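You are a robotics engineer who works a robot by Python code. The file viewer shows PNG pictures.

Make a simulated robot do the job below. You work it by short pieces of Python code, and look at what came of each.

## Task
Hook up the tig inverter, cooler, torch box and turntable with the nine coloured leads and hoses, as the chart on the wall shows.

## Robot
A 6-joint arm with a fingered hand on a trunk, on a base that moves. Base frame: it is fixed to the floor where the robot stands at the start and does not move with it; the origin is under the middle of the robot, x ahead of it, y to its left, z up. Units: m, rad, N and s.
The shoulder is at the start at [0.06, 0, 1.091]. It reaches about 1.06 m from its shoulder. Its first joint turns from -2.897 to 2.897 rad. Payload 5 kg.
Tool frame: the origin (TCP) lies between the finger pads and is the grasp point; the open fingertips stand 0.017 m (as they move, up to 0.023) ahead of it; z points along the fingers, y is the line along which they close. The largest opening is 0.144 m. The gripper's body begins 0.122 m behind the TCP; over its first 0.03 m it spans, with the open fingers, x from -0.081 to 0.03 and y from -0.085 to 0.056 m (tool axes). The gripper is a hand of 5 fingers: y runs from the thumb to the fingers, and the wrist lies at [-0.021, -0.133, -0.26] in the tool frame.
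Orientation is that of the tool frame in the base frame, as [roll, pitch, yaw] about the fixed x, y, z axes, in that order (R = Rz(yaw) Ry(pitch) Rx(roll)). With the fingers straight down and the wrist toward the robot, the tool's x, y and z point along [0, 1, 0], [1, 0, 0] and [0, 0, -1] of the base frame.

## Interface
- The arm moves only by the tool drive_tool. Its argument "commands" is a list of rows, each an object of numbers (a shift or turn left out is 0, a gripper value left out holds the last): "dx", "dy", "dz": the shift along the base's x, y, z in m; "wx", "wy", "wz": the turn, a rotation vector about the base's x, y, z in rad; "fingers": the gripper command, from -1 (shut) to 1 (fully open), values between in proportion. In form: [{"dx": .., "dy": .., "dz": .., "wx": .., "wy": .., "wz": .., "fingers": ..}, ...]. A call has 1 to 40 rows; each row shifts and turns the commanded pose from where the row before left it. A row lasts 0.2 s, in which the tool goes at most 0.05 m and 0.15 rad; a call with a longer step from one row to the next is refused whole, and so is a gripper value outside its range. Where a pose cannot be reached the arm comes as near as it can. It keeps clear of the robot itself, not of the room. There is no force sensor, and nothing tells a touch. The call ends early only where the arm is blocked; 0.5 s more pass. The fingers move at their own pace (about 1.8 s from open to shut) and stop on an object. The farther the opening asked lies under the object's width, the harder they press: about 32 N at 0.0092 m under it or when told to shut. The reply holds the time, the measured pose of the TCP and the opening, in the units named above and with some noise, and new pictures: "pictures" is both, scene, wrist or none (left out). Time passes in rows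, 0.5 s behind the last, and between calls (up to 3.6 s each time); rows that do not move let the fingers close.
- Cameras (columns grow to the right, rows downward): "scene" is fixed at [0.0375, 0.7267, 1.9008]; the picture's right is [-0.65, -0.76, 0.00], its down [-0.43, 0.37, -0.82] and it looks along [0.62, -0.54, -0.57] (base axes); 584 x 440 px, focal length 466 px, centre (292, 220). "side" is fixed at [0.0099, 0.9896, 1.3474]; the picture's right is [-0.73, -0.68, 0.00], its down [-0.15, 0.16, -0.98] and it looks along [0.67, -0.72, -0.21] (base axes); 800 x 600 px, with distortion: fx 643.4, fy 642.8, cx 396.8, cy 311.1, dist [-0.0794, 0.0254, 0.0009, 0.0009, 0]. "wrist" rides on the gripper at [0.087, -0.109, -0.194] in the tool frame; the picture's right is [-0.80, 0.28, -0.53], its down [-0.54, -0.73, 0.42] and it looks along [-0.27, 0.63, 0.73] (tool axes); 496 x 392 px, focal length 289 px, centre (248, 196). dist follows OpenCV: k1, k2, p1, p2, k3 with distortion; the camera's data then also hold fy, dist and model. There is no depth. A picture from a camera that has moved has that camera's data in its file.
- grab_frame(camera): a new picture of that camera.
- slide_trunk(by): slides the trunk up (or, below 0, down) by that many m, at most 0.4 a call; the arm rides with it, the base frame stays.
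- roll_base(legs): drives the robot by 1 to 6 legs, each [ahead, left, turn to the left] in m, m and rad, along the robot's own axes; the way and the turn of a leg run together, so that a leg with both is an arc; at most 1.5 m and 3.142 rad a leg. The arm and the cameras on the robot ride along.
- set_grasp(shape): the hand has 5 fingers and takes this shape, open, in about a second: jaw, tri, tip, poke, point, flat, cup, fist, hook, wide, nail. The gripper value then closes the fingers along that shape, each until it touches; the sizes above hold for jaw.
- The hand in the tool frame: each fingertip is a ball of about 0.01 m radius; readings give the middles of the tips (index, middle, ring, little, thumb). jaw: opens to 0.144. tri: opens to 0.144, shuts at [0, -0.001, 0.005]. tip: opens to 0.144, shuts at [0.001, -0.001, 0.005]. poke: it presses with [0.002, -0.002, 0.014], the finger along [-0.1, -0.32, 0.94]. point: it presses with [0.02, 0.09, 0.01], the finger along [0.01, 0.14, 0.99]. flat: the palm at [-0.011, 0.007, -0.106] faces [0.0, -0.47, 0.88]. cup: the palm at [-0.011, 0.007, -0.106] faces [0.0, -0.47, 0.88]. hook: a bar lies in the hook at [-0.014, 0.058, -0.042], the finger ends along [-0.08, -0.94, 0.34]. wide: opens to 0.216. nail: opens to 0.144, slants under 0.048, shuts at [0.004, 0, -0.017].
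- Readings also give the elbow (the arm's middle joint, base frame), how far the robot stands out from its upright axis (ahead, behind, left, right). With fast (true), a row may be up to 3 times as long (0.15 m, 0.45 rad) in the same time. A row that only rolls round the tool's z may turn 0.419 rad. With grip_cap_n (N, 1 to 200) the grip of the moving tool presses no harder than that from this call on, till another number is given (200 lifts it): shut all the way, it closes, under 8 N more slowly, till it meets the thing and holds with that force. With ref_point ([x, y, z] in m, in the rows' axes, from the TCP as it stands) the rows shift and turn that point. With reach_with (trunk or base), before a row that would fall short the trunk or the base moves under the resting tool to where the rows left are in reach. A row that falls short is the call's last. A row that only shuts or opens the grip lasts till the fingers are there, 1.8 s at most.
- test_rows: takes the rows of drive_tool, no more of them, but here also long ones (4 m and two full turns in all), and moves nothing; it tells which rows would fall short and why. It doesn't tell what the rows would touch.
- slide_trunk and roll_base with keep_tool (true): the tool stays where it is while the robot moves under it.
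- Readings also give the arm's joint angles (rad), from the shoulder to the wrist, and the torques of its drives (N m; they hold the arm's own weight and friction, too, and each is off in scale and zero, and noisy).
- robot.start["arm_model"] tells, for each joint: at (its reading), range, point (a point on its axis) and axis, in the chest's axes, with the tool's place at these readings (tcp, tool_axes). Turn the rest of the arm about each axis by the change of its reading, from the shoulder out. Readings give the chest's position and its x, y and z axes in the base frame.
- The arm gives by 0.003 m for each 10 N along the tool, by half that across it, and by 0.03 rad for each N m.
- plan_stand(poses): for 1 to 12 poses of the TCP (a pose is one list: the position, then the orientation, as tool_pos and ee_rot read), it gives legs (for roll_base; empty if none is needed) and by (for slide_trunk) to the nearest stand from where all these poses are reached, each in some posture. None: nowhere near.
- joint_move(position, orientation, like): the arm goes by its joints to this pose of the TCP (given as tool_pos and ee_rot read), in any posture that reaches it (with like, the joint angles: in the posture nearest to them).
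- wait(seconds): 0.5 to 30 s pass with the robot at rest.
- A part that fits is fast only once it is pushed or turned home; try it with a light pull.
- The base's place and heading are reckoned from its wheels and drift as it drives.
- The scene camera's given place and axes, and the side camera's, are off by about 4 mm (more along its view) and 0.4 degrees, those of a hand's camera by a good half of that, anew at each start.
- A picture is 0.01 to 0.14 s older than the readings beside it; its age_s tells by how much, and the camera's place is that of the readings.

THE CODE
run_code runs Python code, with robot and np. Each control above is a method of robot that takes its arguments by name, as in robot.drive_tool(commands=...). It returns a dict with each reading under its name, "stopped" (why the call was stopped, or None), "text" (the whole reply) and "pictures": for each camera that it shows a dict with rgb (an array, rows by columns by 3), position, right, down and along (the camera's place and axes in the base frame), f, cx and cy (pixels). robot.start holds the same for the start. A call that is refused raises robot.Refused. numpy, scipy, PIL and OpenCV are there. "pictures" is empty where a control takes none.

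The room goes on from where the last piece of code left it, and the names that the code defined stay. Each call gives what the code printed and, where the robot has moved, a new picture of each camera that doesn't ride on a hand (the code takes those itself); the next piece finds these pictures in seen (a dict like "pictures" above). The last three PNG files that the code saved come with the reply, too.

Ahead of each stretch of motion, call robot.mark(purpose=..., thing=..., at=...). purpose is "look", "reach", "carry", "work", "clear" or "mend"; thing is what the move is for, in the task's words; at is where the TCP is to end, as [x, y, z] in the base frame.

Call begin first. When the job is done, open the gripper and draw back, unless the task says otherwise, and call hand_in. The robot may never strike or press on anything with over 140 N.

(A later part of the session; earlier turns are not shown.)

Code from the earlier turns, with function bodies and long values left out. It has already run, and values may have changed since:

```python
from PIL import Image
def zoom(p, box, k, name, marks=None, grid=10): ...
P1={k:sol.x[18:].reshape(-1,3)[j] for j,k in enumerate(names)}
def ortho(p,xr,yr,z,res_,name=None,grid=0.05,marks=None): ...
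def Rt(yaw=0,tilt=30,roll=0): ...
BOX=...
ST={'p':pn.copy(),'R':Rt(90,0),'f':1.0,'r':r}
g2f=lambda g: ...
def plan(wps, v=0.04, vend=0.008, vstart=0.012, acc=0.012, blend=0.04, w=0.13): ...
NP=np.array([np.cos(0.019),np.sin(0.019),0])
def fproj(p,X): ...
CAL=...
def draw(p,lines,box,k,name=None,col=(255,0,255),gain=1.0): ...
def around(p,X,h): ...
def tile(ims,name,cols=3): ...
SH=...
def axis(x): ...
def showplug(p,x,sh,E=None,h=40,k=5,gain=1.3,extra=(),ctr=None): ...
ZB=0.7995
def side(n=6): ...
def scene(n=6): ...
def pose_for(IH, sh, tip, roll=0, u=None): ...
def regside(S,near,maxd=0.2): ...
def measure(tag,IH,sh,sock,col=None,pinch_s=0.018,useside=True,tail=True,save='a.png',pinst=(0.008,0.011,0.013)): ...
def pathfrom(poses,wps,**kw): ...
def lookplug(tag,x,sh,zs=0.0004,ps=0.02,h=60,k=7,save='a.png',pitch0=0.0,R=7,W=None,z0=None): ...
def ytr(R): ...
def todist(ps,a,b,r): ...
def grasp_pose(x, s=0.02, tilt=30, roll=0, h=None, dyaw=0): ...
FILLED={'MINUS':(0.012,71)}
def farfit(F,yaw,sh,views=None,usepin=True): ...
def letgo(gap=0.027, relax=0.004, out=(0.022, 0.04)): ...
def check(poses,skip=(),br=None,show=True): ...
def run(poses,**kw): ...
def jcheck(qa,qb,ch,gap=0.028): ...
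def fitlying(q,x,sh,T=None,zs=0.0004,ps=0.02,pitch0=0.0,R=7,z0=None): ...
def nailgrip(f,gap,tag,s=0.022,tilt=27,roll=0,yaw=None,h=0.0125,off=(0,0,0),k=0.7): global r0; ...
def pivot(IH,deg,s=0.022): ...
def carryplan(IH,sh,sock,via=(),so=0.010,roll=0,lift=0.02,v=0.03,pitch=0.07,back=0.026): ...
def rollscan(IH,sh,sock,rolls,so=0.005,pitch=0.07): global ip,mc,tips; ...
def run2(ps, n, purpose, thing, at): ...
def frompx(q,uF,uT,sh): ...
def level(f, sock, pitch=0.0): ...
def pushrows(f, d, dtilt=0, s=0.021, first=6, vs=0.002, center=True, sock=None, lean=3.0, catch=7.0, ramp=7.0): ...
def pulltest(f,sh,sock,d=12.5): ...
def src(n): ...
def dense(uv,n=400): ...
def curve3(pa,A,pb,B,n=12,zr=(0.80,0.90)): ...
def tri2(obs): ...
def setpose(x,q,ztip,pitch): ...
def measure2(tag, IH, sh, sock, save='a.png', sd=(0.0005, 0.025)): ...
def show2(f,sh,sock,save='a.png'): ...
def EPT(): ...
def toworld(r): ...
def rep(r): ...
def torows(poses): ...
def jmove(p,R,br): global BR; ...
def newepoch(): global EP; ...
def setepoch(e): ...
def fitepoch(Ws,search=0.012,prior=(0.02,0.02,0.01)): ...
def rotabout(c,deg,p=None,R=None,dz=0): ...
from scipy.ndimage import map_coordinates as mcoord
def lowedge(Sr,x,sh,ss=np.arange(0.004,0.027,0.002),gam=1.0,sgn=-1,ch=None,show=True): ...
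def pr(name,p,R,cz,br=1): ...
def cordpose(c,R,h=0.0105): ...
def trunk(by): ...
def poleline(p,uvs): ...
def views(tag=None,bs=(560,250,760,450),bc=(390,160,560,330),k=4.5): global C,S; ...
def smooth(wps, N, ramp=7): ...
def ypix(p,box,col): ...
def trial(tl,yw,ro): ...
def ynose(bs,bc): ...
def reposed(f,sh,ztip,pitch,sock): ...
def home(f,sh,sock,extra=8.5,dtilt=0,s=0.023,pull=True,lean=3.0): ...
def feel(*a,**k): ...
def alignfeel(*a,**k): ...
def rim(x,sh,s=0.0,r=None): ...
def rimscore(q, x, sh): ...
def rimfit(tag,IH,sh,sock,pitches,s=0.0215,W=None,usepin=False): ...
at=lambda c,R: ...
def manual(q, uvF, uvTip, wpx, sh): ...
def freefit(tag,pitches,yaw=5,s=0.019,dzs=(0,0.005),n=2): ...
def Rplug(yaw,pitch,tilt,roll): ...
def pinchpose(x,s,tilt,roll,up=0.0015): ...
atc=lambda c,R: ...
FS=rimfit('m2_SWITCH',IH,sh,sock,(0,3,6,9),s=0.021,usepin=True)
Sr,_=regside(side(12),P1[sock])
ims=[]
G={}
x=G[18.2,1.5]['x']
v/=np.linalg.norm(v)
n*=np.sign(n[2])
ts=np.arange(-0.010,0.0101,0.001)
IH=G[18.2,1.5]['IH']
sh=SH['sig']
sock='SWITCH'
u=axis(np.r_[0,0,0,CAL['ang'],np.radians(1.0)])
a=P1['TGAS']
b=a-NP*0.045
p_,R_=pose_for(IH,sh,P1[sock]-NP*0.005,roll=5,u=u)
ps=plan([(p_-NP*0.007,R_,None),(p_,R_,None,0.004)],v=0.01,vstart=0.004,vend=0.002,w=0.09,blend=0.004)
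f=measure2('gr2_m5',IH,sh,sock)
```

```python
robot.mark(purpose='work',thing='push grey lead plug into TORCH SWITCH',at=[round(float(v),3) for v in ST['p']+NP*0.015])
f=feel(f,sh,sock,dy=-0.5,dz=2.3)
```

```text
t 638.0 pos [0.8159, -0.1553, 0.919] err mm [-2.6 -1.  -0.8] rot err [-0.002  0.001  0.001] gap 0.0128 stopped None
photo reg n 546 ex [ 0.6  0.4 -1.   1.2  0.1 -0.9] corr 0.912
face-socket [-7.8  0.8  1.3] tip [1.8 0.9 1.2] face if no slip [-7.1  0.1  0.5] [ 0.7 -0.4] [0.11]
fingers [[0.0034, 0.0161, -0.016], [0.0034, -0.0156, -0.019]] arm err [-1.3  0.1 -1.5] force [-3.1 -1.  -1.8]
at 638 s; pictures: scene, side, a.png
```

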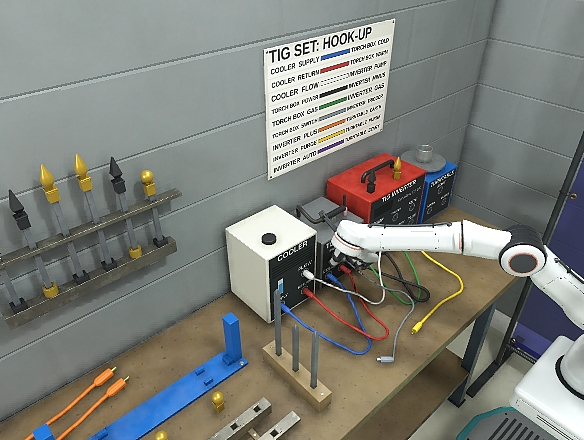

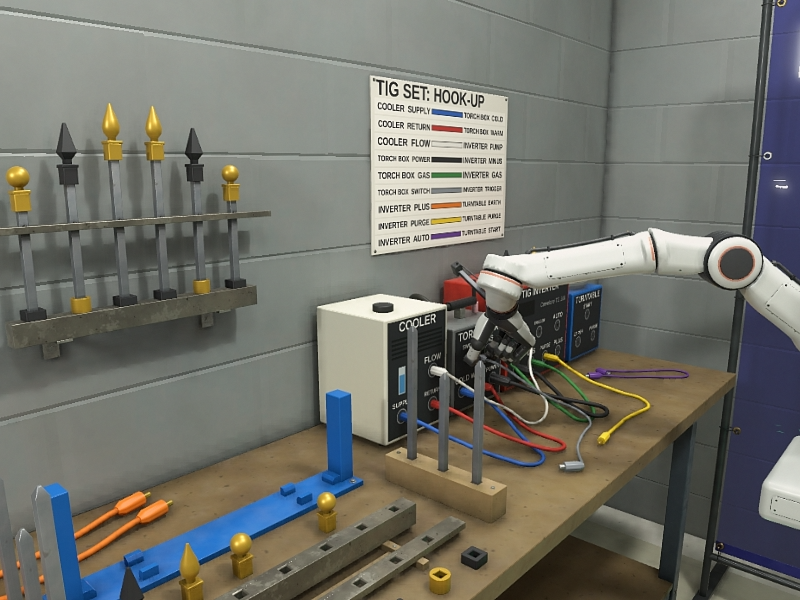

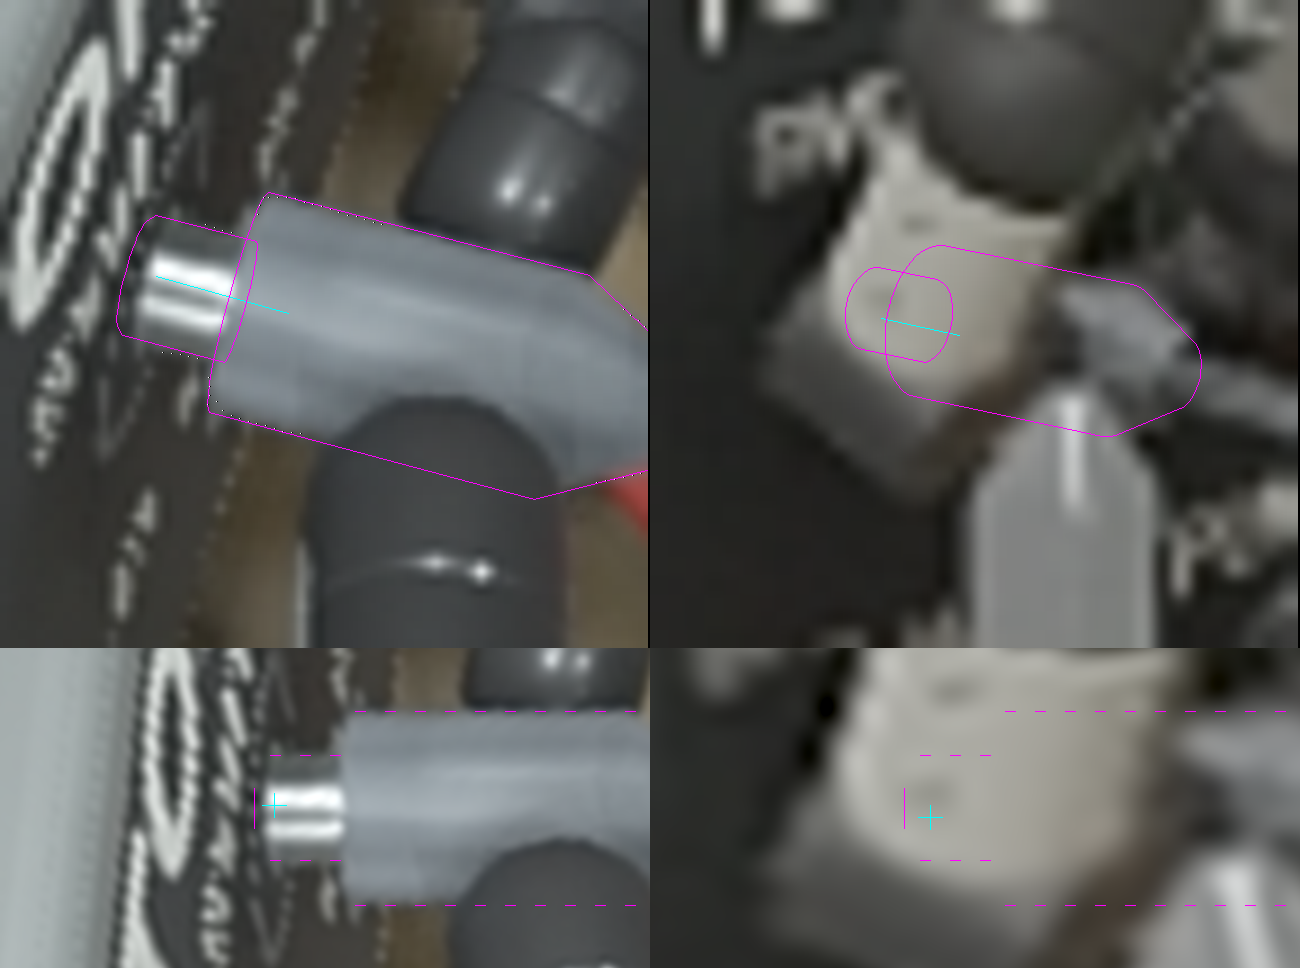

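```python
f=home(level(f,sock,0.015),sh,sock,s=0.021,extra=7,lean=2)
```

```text
push [14.6  2.3  0.8] standing lag 1.4
t 640.1 pos [0.826, -0.1535, 0.9181] err mm [-7.1 -1.7 -2.5] rot err [-0.    -0.001 -0.007] gap 0.013 stopped None
face-socket [-0.3 -0.2  0.7] tip [ 9.3 -0.3  0.6] face if no slip [0.9 1.  0.3] [-0.9 -0.6] [0.16]
fingers [[0.0043, 0.0174, -0.0163], [0.002, -0.0144, -0.0201]] arm err [-7.3 -1.2 -1.9] force [-17.7  -6.9  -4.7]
t 641.0 pos [0.8234, -0.1547, 0.9181] err mm [ 0.3 -0.8 -2. ] rot err [-0.003 -0.002  0.002] gap 0.0129 stopped None
face-socket [-0.7  0.3  0.2] tip [ 8.9  0.2 -0. ] face if no slip [-2.2 -0.4  0. ] [-0.6 -1.2] [0.13]
fingers [[0.0037, 0.0161, -0.015], [0.0038, -0.0162, -0.0188]] arm err [ 0.9  0.4 -2.2] force [ 6.   1.7 -1.5]
at 641 s; pictures: scene, side, b.png, a.png
```

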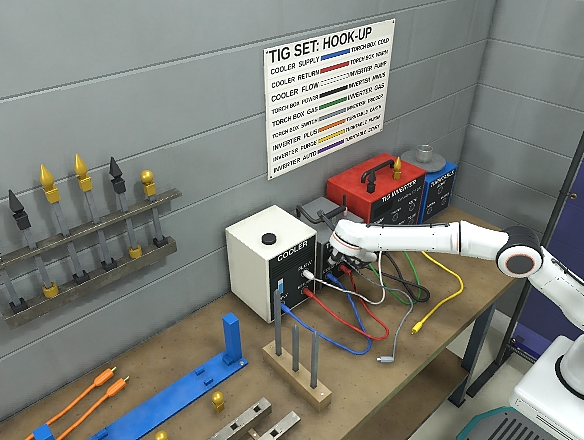

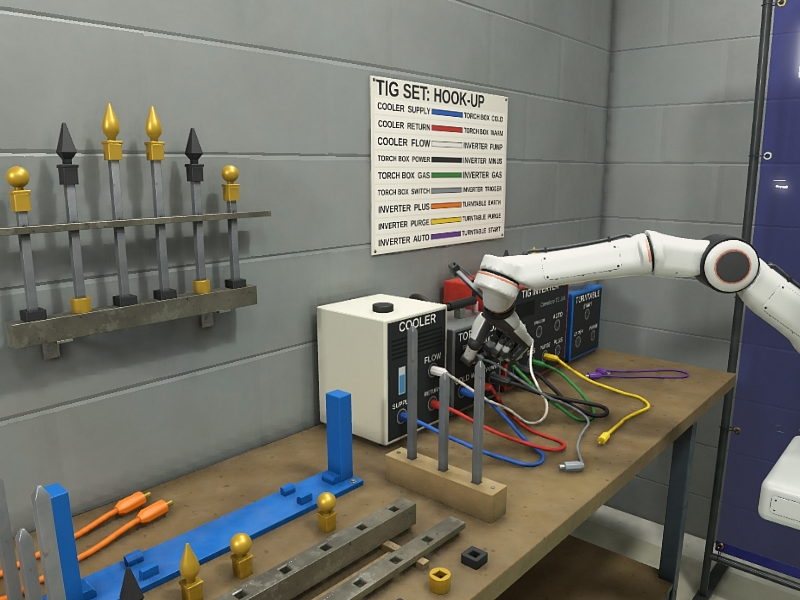

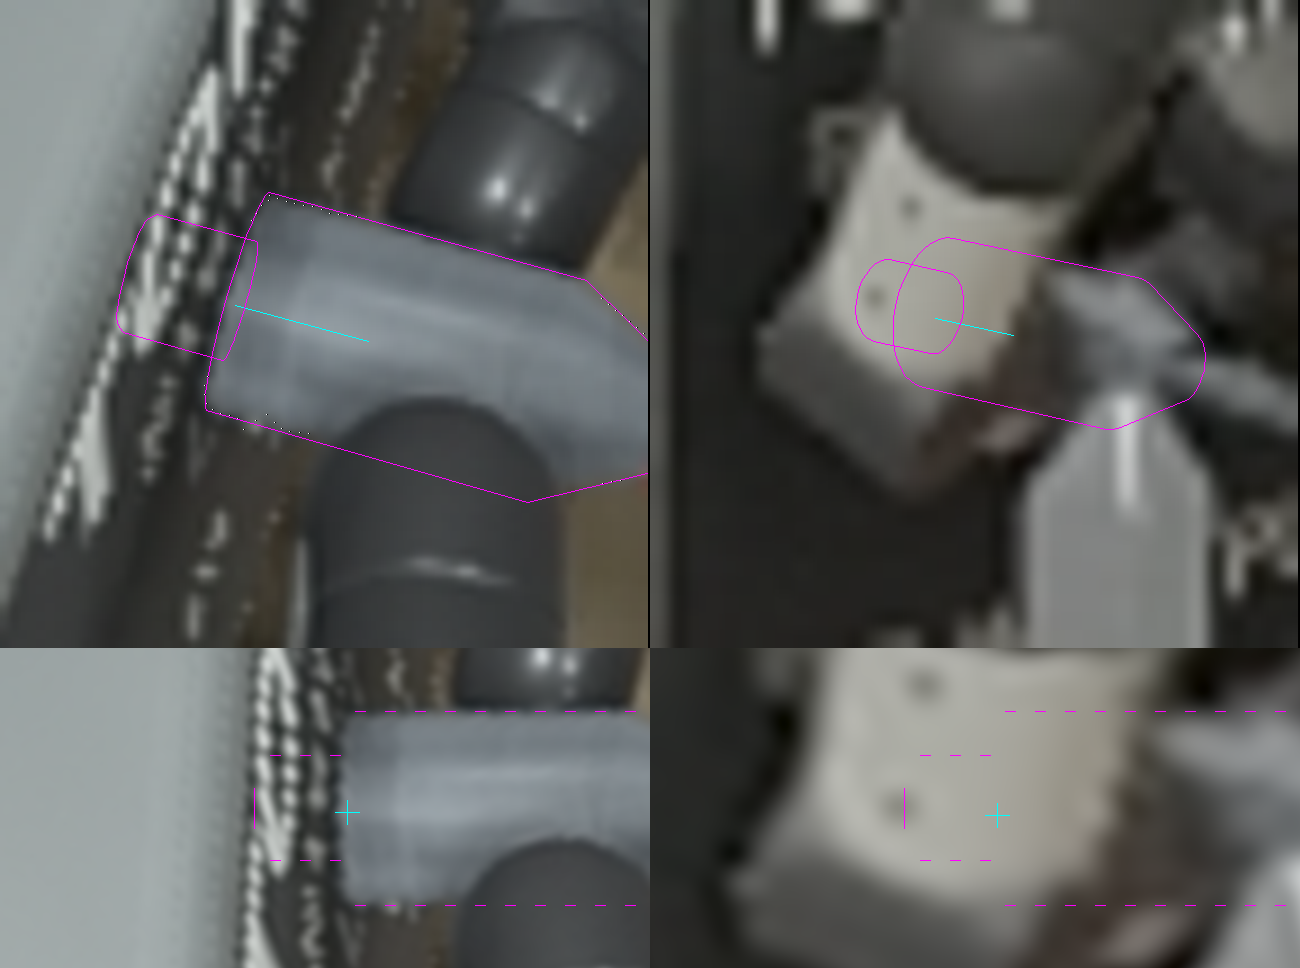

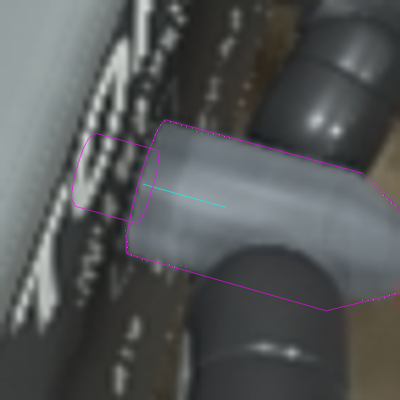

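```python
S=side(10);C=scene(10)
zoom(S,(470,330,700,490),5,'a.png',grid=10)
ortho(C,(0.42,0.90),(-0.62,0.12),ZB+0.006,0.0007,'b.png')
f1=farfit((0.523,-0.031),55,SH['sig'])
tile(f1['ims'],'c.png',2)
```

```text
[ 0.5221 -0.0266  0.8089  0.9605  0.0007] yaw 55.0 [0.18, 0.3]
at 641 s; pictures: a.png, b.png, c.png
```

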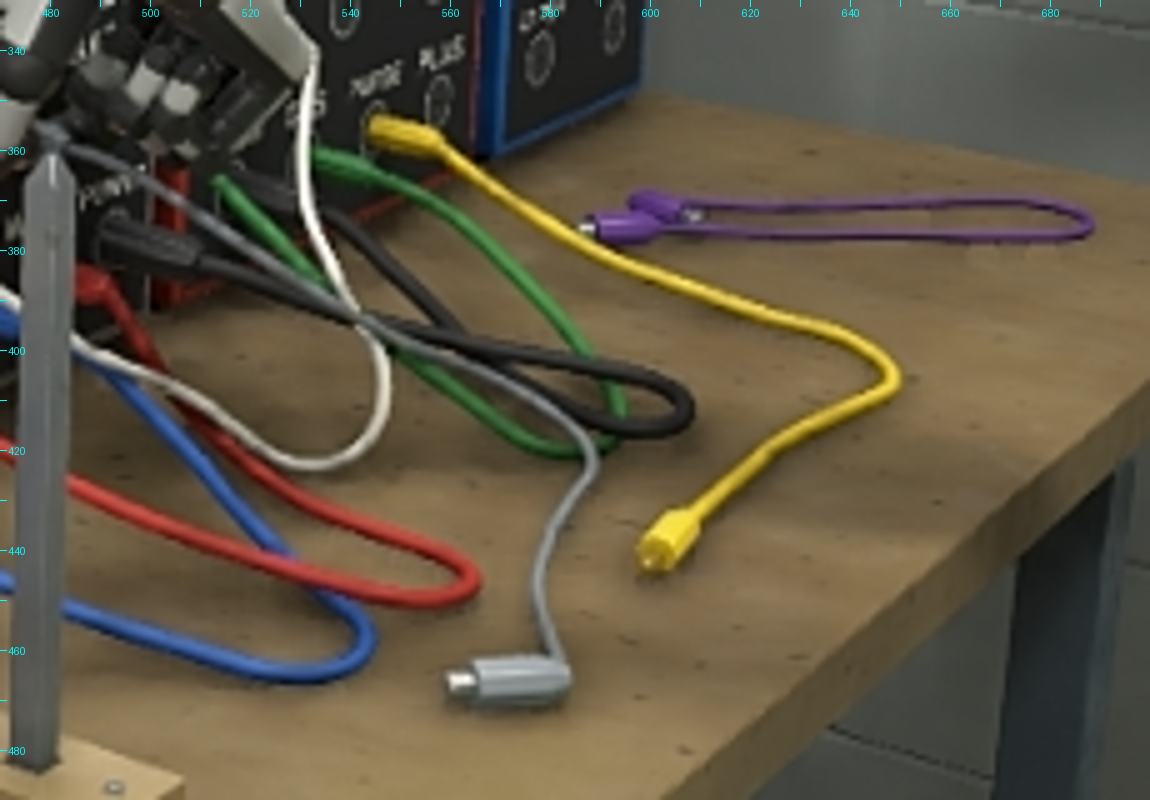

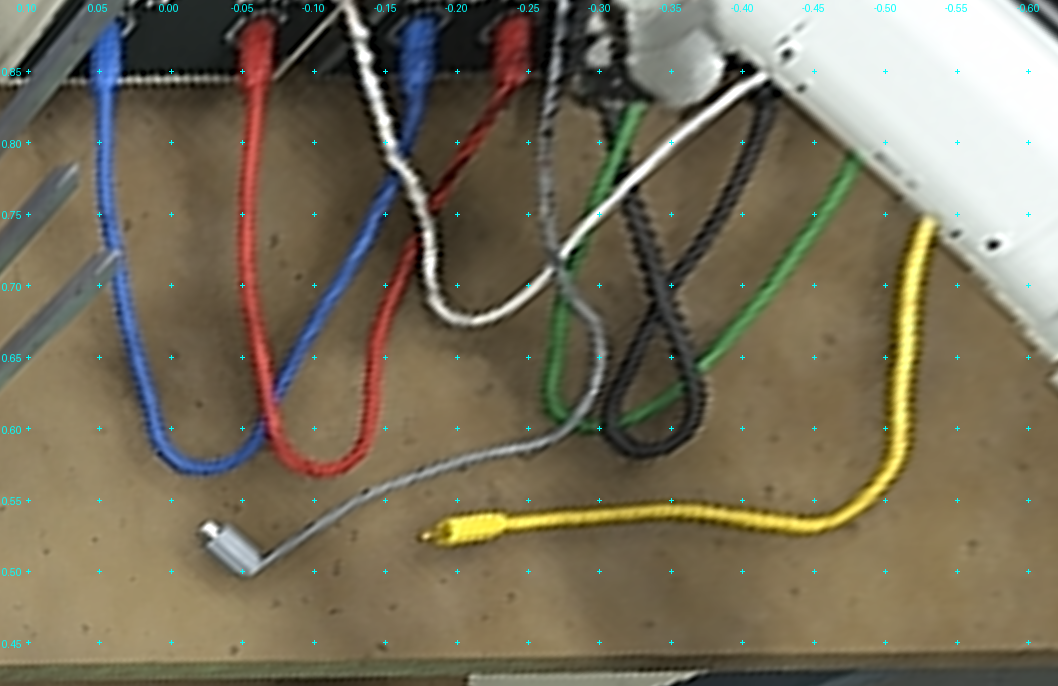

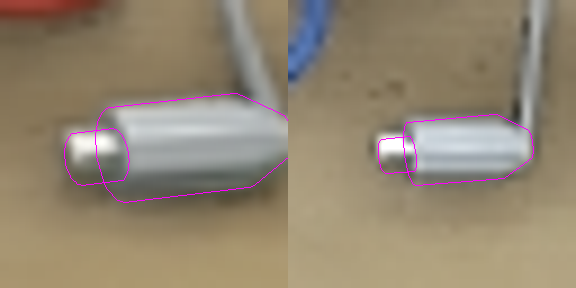

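```python
x1=np.r_[0.522,-0.029,ZB+0.0097,np.radians(52),0]
g,R=grasp_pose(x1,s=0.021,tilt=24,roll=0,h=0.0105)
cz=(0.90,0.976,1.04)
pr('gr1',g,R,cz)
IH0=(np.array([0.0221,0.0005,-0.007]),np.array([0.893,-0.0375,0.4486]))
for ro in (0,15,30):
    p_,R_=pose_for(IH0,sh,P1['TRIGGER']-NP*0.005,roll=ro);pr('trig',p_,R_,cz)
print(ST['r']['chest position'])
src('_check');print(BOX.keys());print(FILLED)
import inspect
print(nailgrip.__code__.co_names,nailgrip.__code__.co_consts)
```

```text
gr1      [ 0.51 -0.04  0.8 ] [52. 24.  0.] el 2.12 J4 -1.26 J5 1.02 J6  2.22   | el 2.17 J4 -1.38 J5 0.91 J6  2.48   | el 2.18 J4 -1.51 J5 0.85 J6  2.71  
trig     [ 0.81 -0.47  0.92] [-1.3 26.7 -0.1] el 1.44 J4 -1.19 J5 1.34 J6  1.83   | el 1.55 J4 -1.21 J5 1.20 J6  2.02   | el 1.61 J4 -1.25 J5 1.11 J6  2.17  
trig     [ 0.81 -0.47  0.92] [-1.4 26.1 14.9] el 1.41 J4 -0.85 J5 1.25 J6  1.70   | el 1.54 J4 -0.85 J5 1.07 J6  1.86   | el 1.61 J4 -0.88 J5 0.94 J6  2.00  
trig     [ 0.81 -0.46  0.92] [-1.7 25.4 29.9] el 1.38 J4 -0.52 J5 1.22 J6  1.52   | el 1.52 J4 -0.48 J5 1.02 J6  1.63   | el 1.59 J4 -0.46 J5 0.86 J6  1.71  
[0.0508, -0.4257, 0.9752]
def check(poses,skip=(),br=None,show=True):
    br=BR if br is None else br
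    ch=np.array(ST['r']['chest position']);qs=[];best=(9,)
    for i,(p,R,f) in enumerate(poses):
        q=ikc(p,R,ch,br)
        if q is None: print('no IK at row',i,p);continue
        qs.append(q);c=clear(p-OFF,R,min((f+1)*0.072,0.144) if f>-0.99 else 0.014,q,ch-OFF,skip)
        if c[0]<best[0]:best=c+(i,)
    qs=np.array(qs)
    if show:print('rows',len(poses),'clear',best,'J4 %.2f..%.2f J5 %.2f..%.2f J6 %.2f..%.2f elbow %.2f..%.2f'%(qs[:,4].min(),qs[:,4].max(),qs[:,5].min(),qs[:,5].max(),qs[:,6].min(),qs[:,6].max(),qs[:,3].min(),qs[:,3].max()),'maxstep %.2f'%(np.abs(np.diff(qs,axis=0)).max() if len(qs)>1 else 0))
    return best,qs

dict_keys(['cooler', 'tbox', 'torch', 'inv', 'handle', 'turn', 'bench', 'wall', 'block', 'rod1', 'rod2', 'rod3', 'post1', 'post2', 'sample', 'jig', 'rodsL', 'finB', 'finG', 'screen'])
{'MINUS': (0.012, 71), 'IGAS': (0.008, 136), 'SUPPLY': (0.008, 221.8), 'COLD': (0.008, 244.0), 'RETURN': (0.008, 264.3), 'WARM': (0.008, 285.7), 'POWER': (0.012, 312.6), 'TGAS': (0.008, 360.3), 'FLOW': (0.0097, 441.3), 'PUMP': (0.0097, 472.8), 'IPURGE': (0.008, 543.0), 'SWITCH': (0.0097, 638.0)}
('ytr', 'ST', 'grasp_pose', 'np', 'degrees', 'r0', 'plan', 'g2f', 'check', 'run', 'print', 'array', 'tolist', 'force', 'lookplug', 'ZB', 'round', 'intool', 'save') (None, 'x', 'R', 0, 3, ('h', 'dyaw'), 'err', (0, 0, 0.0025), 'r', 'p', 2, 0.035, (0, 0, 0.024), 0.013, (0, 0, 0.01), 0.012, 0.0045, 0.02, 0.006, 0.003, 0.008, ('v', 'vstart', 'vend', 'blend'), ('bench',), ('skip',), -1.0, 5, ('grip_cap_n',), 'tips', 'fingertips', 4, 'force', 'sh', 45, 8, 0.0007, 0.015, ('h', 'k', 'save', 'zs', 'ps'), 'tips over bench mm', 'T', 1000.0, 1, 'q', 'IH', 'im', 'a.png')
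at 641 s; pictures: none, as the robot has not moved
```

```python
ps,w1_,w2_=letgo()
gap=0.0295
back=-R[:,0]*[1,1,0];back/=np.linalg.norm(back)
Rm=Rt(22,25,0)
ps=pathfrom(ps,[w1_,w2_,(np.array([0.70,-0.125,0.985]),Rm,gap),(g+back*0.008+[0,0,0.064],R,gap),(g+back*0.002+[0,0,0.024],R,gap,0.012)],v=0.04,vstart=0.006,vend=0.005)
check(ps[2:],skip=('bench',));print(len(ps))
for i,(p,R_,f_) in enumerate(ps):print(i,p.round(3),ytr(R_),round((f_+1)*0.072,3))
```

```text
rows 18 clear (0.0148, 'tbox', 8, 0) J4 -1.33..-1.21 J5 0.94..1.75 J6 1.91..2.39 elbow 0.95..2.16 maxstep 0.14
20
0 [ 0.827 -0.154  0.92 ] [-1.3 27.5  5. ] 0.0
1 [ 0.827 -0.154  0.92 ] [-1.3 27.5  5. ] 0.027
2 [ 0.821 -0.154  0.928] [-1.3 27.5  5. ] 0.027
3 [ 0.813 -0.155  0.936] [-1.3 27.5  5. ] 0.027
4 [ 0.799 -0.156  0.946] [-1.3 27.5  5. ] 0.027
5 [ 0.778 -0.154  0.958] [ 1.  27.3  4.5] 0.027
6 [ 0.753 -0.145  0.967] [ 7.7 26.8  3. ] 0.028
7 [ 0.728 -0.135  0.976] [14.6 26.   1.5] 0.029
8 [ 0.701 -0.125  0.978] [21.4 25.1  0.1] 0.029
9 [ 0.672 -0.114  0.967] [26.3 24.9 -0. ] 0.03
10 [ 0.642 -0.102  0.947] [31.  24.7 -0.1] 0.03
11 [ 0.611 -0.09   0.928] [35.7 24.5 -0.1] 0.03
12 [ 0.581 -0.078  0.908] [40.4 24.4 -0.1] 0.03
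13 [ 0.55  -0.066  0.889] [45.1 24.2 -0. ] 0.03
14 [ 0.525 -0.056  0.873] [49.  24.1 -0. ] 0.03
15 [ 0.511 -0.05   0.86 ] [51.5 24.  -0. ] 0.03
16 [ 0.508 -0.048  0.851] [52. 24.  0.] 0.03
17 [ 0.507 -0.046  0.841] [52. 24.  0.] 0.03
18 [ 0.508 -0.045  0.829] [52. 24.  0.] 0.03
19 [ 0.509 -0.044  0.82 ] [52. 24.  0.] 0.03
at 641 s; pictures: none, as the robot has not moved
```

```python
robot.mark(purpose='clear',thing='grey lead plug in TORCH SWITCH',at=[round(float(v),3) for v in ps[4][0]])
r=run2(ps,5,'reach','other plug of the grey lead',g)
f=lookplug('gr1_h',x1,sh)
Image.fromarray(f['W']['rgb']).resize((992,784),Image.BICUBIC).save('b.png')
```

```text
t 643.2 pos [0.7979, -0.1572, 0.9446] err mm [-1.3 -1.1 -1.7] rot err [-0.     0.001  0.002] gap 0.0282 stopped None
t 647.1 pos [0.5059, -0.0439, 0.8218] err mm [-3.2 -0.   1.8] rot err [-0.003  0.004  0.001] gap 0.0299 stopped None
reg ['SUPPLY', 'RETURN', 'WARM'] ex [ 0.2  0.5 -0.  -0.3 -0.1  0.6] px 0.11
plug [ 0.5237 -0.029   0.8092  0.8572 -0.0174] yaw 49.1 moved [ 1.7 -0.   0. ] [0.19] arm err [-3.4  0.2  1.4]
at 647 s; pictures: scene, side, a.png, b.png
```

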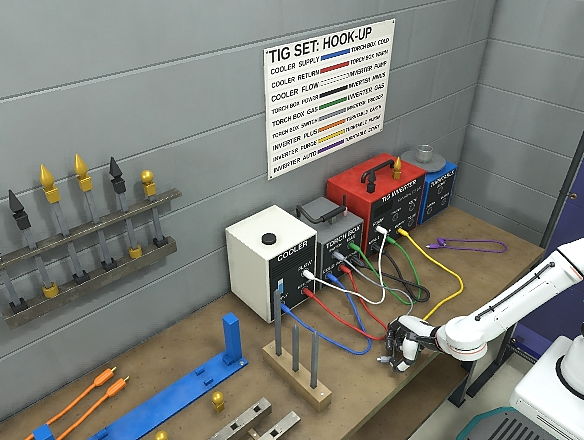

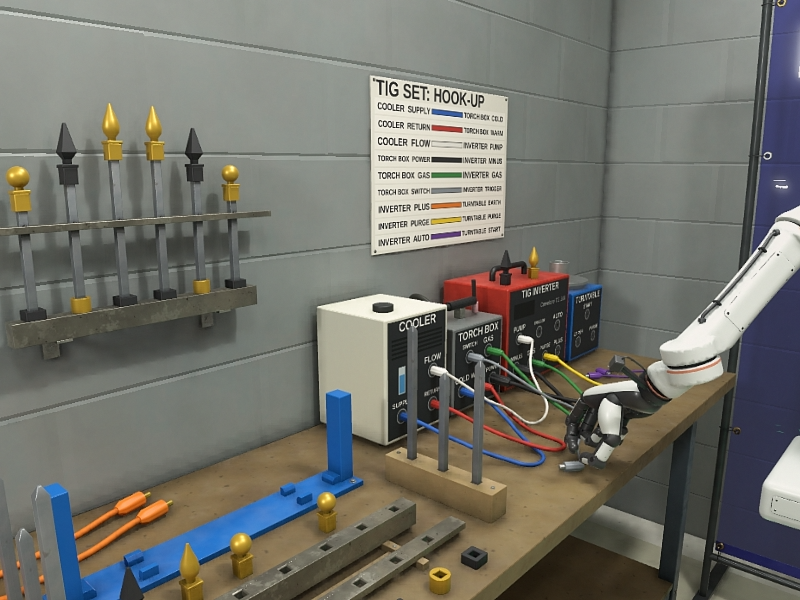

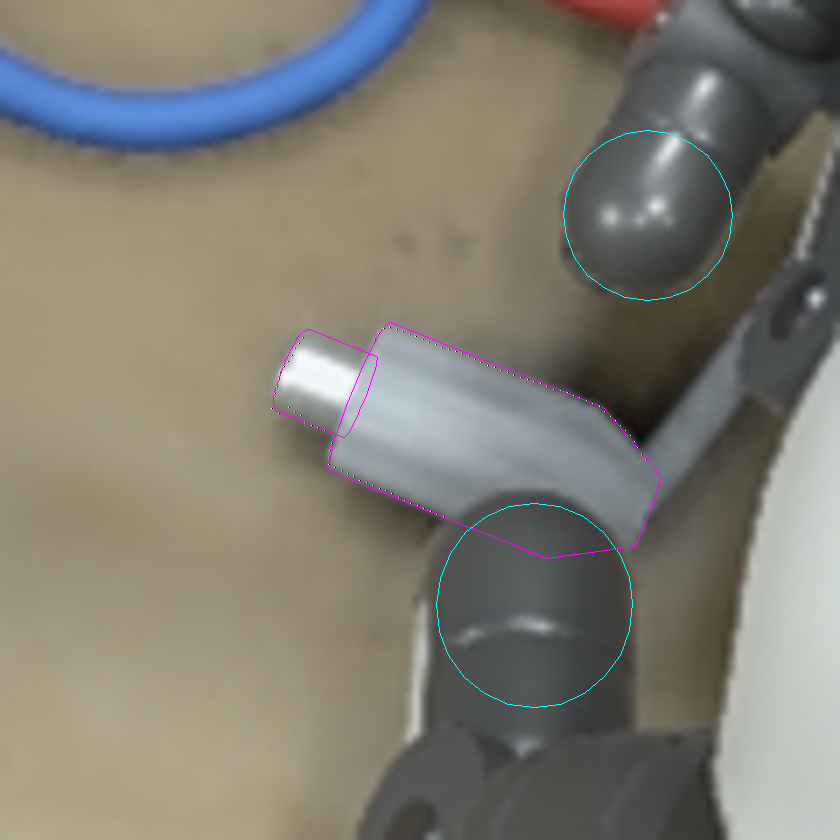

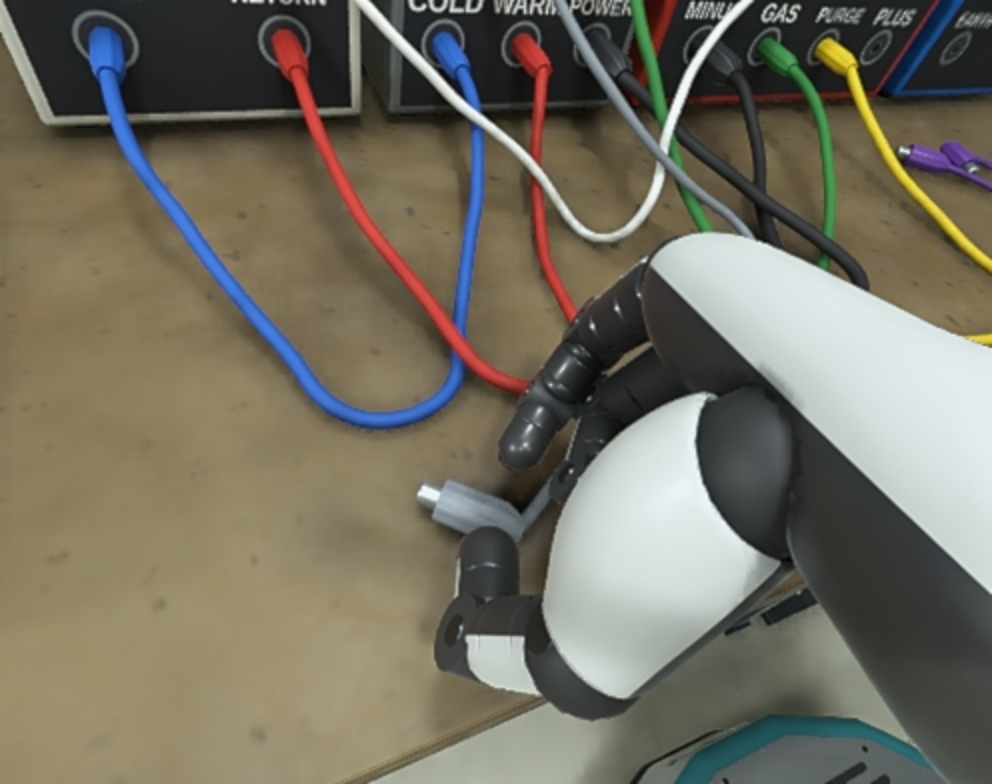

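```python
fg=nailgrip(f,gap,'gr1_g',s=0.0205,tilt=24,roll=0,yaw=49.5,h=0.0105)
print(fg['IH'],np.degrees(np.arcsin(fg['IH'][1][1])))
```

```text
rows 5 clear (0.1778, 'block', 10, 3) J4 -1.37..-1.34 J5 0.94..0.95 J6 2.42..2.49 elbow 2.13..2.15 maxstep 0.03
t 649.1 pos [0.5123, -0.0404, 0.7945] err mm [-1.8  1.   2. ] rot err [ 0.001 -0.     0.005] gap 0.0197 stopped None
tips [[0.0036, 0.0189, -0.0165], [0.0022, -0.0202, -0.0185]] force [1.3 1.8 2.4]
photo reg n 668 ex [-0.3  0.4  0.6 -0.3 -0.7  0.6] corr 0.345
plug [ 0.5221 -0.0285  0.8092  0.8483 -0.0161] yaw 48.6 moved [-1.6  0.5  0. ] [0.18] arm err [-2.  -0.3  1.1]
tips over bench mm [10.6 12. ]
IH [21.5 -1.  -7.4] [0.9057 0.0205 0.4234]
(array([ 0.0215, -0.001 , -0.0074]), array([0.9057, 0.0205, 0.4234])) 1.1723507165229516
at 649 s; pictures: scene, side, a.png
```

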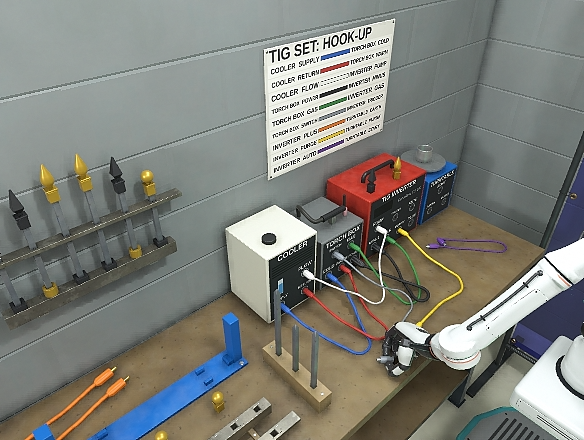

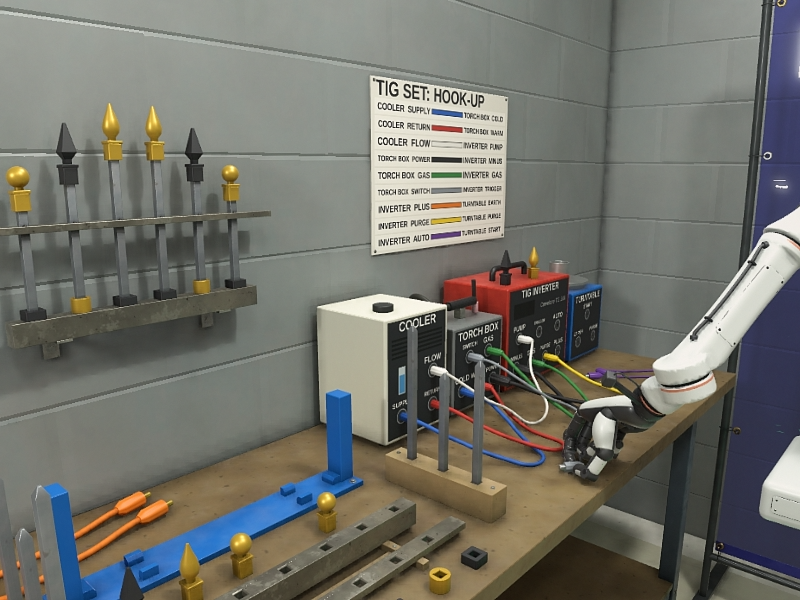

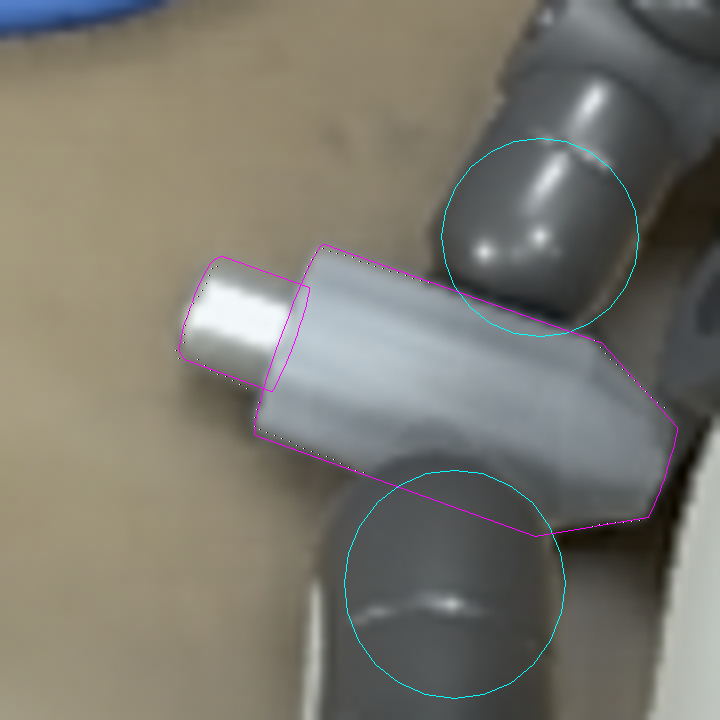

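```python
sock='TRIGGER';IH=pivot(fg['IH'],2,0.0205)
rollscan(IH,sh,sock,(0,15,24,28,32),so=0.010,pitch=0.02)
for ro in (0,15,24,28,32):
    p_,R_=pose_for(IH,sh,P1[sock]-NP*0.005,roll=ro);pend=p_+NP*0.018
    o=[]
    for nb in ('PUMP','IGAS','IPURGE'):
        o.append(todist([(p_,R_,g2f(0.012)),(pend,R_,g2f(0.027))],P1[nb],P1[nb]-NP*0.05,0.009))
    print(ro,o)
```

```text
0 [ 2.  24.2  0. ] side [ -5.   -7.3 -10.1  -9.8   9.6  13.5] scene [-6.5 -8.6]
rows 1 clear (0.0047, 'inv', 0, 0) J4 -1.16..-1.16 J5 1.20..1.20 J6 1.89..1.89 elbow 1.45..1.45 maxstep 0.00
15 [ 2.3 24.6 15. ] side [-5.6 -7.7 -9.7 -9.5  9.5 13.5] scene [-3.7 -6.1]
rows 1 clear (0.0046, 'inv', 0, 0) J4 -0.81..-0.81 J5 1.08..1.08 J6 1.72..1.72 elbow 1.44..1.44 maxstep 0.00
24 [ 2.6 24.8 24. ] side [-0.1 -1.3 -2.1 -4.3  9.7 13.5] scene [-3.9 -6.2]
rows 1 clear (0.0045, 'inv', 0, 0) J4 -0.58..-0.58 J5 1.05..1.05 J6 1.59..1.59 elbow 1.43..1.43 maxstep 0.00
28 [ 2.8 25.  28. ] side [ 3.   2.   0.3 -2.5  9.9 13.5] scene [-4.2 -6.7]
rows 1 clear (0.0045, 'inv', 0, 0) J4 -0.48..-0.48 J5 1.04..1.04 J6 1.52..1.52 elbow 1.42..1.42 maxstep 0.00
32 [ 2.9 25.1 32. ] side [ 5.9  4.4  2.7 -0.7 10.  13.5] scene [-4.8 -7.2]
rows 1 clear (0.0045, 'inv', 0, 0) J4 -0.38..-0.38 J5 1.04..1.04 J6 1.46..1.46 elbow 1.41..1.41 maxstep 0.00
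0 [0.026, 0.0548, 0.0563]
15 [0.032, 0.0603, 0.0493]
24 [0.0379, 0.0626, 0.0456]
28 [0.0409, 0.0636, 0.044]
32 [0.0441, 0.0647, 0.0407]
at 649 s; pictures: none, as the robot has not moved
```

```python
ps=carryplan(IH,sh,sock,via=[((0.545,-0.12,0.93),Rt(38,24,6)),((0.66,-0.39,0.965),Rt(8,25,27))],so=0.010,roll=32,pitch=0.03,v=0.035,back=0.04)
for i,(p,R_,f_) in enumerate(ps):print(i,p.round(3),ytr(R_))
print(todist([(p,R_,g2f(0.012)) for p,R_,_ in ps],P1['PUMP'],P1['PUMP']-NP*0.06,0.01),todist([(p,R_,g2f(0.012)) for p,R_,_ in ps],P1['PUMP']-NP*0.04,np.array([0.67,-0.21,0.81]),0.004))
```

```text
end [ 0.8096 -0.4643  0.9189] [ 3.3 25.8 31.9]
rows 25 clear (0.0044, 'inv', 0, 24) J4 -1.31..-0.36 J5 0.94..1.11 J6 1.46..2.39 elbow 1.43..2.13 maxstep 0.09
0 [ 0.514 -0.041  0.801] [49.5 24.   0. ]
1 [ 0.514 -0.042  0.81 ] [49.5 24.   0. ]
2 [ 0.516 -0.047  0.821] [48.6 24.   0.5]
3 [ 0.521 -0.058  0.838] [47.  24.1  1.3]
4 [ 0.527 -0.073  0.86 ] [44.9 24.1  2.4]
5 [ 0.534 -0.091  0.887] [42.2 24.1  3.8]
6 [ 0.541 -0.111  0.913] [39.5 24.1  5.2]
7 [ 0.551 -0.135  0.929] [36.5 24.3  7. ]
8 [ 0.564 -0.164  0.936] [33.2 24.9  9.4]
9 [ 0.577 -0.195  0.94 ] [29.9 25.4 11.7]
10 [ 0.59  -0.226  0.944] [26.5 25.7 14.2]
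11 [ 0.603 -0.257  0.948] [23.2 25.9 16.6]
12 [ 0.616 -0.288  0.952] [19.8 26.  19. ]
13 [ 0.63  -0.319  0.956] [16.3 25.9 21.4]
14 [ 0.643 -0.349  0.96 ] [12.8 25.6 23.9]
15 [ 0.658 -0.378  0.961] [ 9.2 25.2 26.2]
16 [ 0.679 -0.402  0.957] [ 7.2 25.2 27.8]
17 [ 0.705 -0.42   0.947] [ 6.1 25.4 29. ]
18 [ 0.73  -0.438  0.937] [ 5.  25.6 30.2]
19 [ 0.751 -0.452  0.929] [ 4.1 25.7 31.1]
20 [ 0.766 -0.461  0.923] [ 3.5 25.8 31.7]
21 [ 0.777 -0.464  0.921] [ 3.3 25.8 31.9]
22 [ 0.788 -0.465  0.92 ] [ 3.3 25.8 31.9]
23 [ 0.798 -0.464  0.919] [ 3.3 25.8 31.9]
24 [ 0.804 -0.464  0.919] [ 3.3 25.8 31.9]
25 [ 0.81  -0.464  0.919] [ 3.3 25.8 31.9]
0.0467 0.0528
at 649 s; pictures: none, as the robot has not moved
```

```python
robot.mark(purpose='carry',thing='grey lead plug to INVERTER TRIGGER',at=[round(float(v),3) for v in ps[-1][0]])
r=run(ps,grip_cap_n=200)
f=measure('gr1_m1',IH,sh,sock,useside=False,pinch_s=0.0205)
_=lowedge(f['S'],f['x'],sh)
```

```text
t 655.4 pos [0.8083, -0.4661, 0.9196] err mm [-1.3 -1.8  0.7] rot err [ 0.001 -0.004  0.001] gap 0.0096 stopped None
reg ['TRIGGER'] ex [-1.6 -0.8 -0.2 -0.5  0.7 -0. ] px 0.01
photo reg n 3463 ex [-1.6 -0.9 -0.5 -0.7  0.9 -1. ] corr 0.939
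wrist only [-11.   -0.2   0.4] [1.2 3.4] [0.12] 58.4
tool tilt 21.7 fingers [[0.0045, 0.0139, -0.0157], [0.0043, -0.0182, -0.0185]] arm err [-1.9 -2.  -0.3]
[-0.1  0.2  0.3  0.1 -0.9 -1.  -0.9 -1.  -1.9 -1.9 -1.5 -0.9] at face 0.5 mm, pitch corr 4.9 deg, mean -0.8
at 655 s; pictures: scene, side, a.png
```

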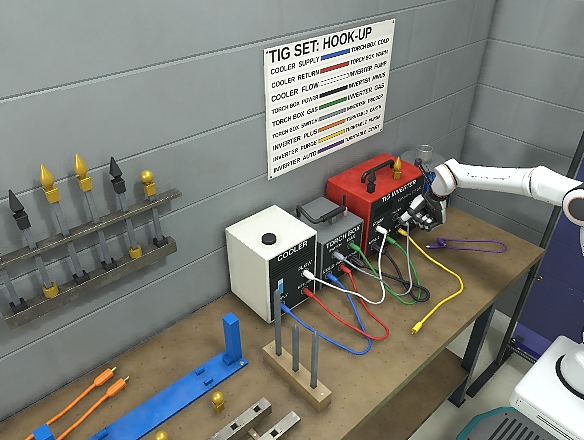

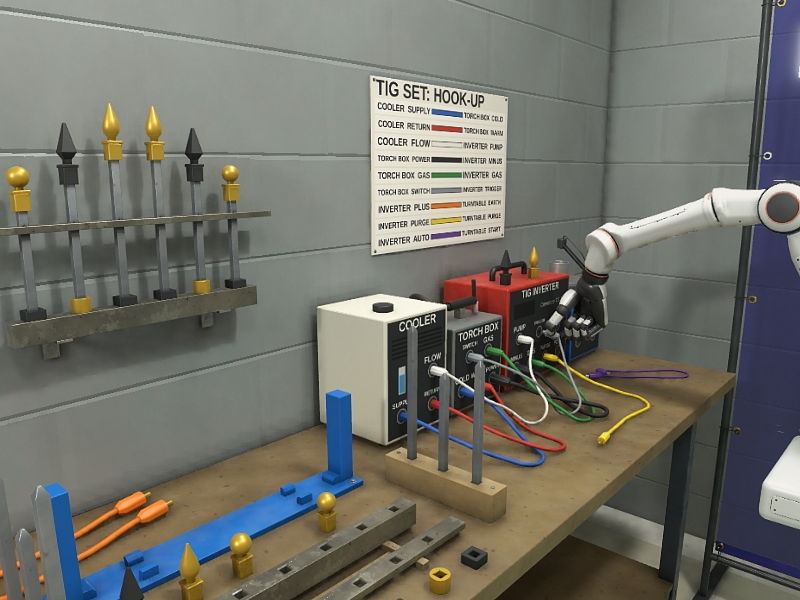

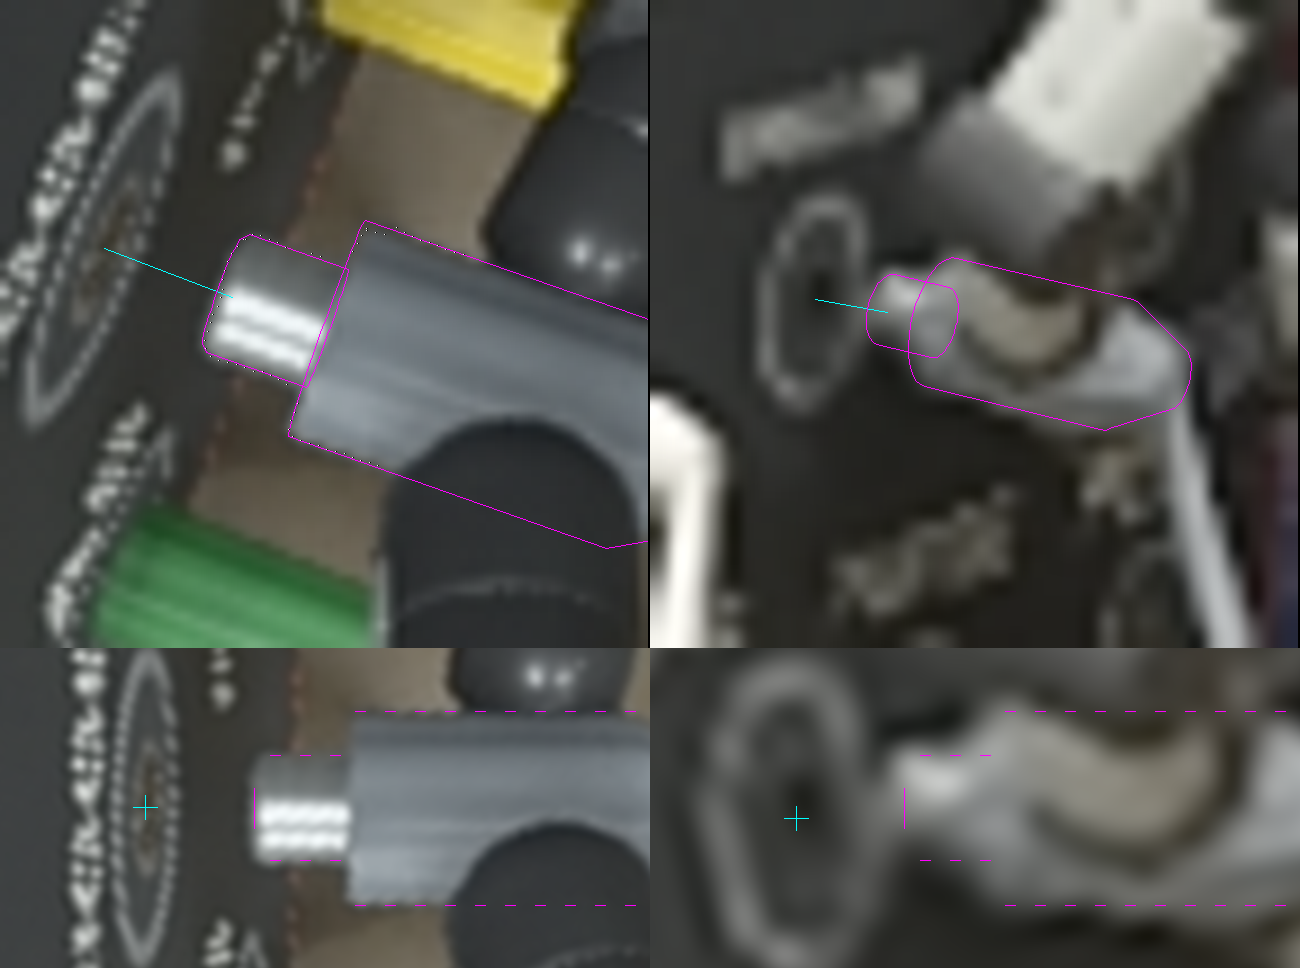

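```python
Sr,_=regside(side(16),P1[sock]);f['S']=Sr
G={};ims=[]
for zt,pt in ((0.4,3.4),(1.2,6),(1.2,8),(2.0,9)):
    G[zt,pt]=g_=reposed(f,sh,zt,pt,sock);lowedge(Sr,g_['x'],sh)
    ims.append(showplug(Sr,g_['x'],sh,None,h=15,k=20))
tile(ims,'a.png',2)
draw(Sr,[],around(Sr,f['x'][:3]-axis(f['x'])*0.008,15),30,'b.png',gain=1.4)
```

```text
tip [-11.   -0.2   0.4] [1.2 3.4]
[-0.   0.2  0.3  0.1 -0.8 -1.  -0.9 -1.  -1.8 -1.8 -1.5 -0.8] at face 0.5 mm, pitch corr 4.9 deg, mean -0.8
tip [-11.1  -0.3   1.2] [1.1 6. ]
[-0.2  0.1  0.3  0.3 -0.5 -0.8 -0.6 -0.5 -1.2 -1.3 -0.9 -0.2] at face 0.3 mm, pitch corr 2.7 deg, mean -0.5
tip [-11.1  -0.3   1.2] [1. 8.]
[ 0.2  0.6  0.9  1.   0.4  0.   0.3  0.4 -0.1 -0.2  0.1  1. ] at face 0.6 mm, pitch corr 0.8 deg, mean 0.4
tip [-11.2  -0.3   2. ] [0.9 9. ]
[-0.4 -0.   0.3  0.5  0.1 -0.3 -0.1  0.1 -0.3 -0.5 -0.1  0.7] at face -0.0 mm, pitch corr -0.1 deg, mean -0.0
at 655 s; pictures: a.png, b.png
```

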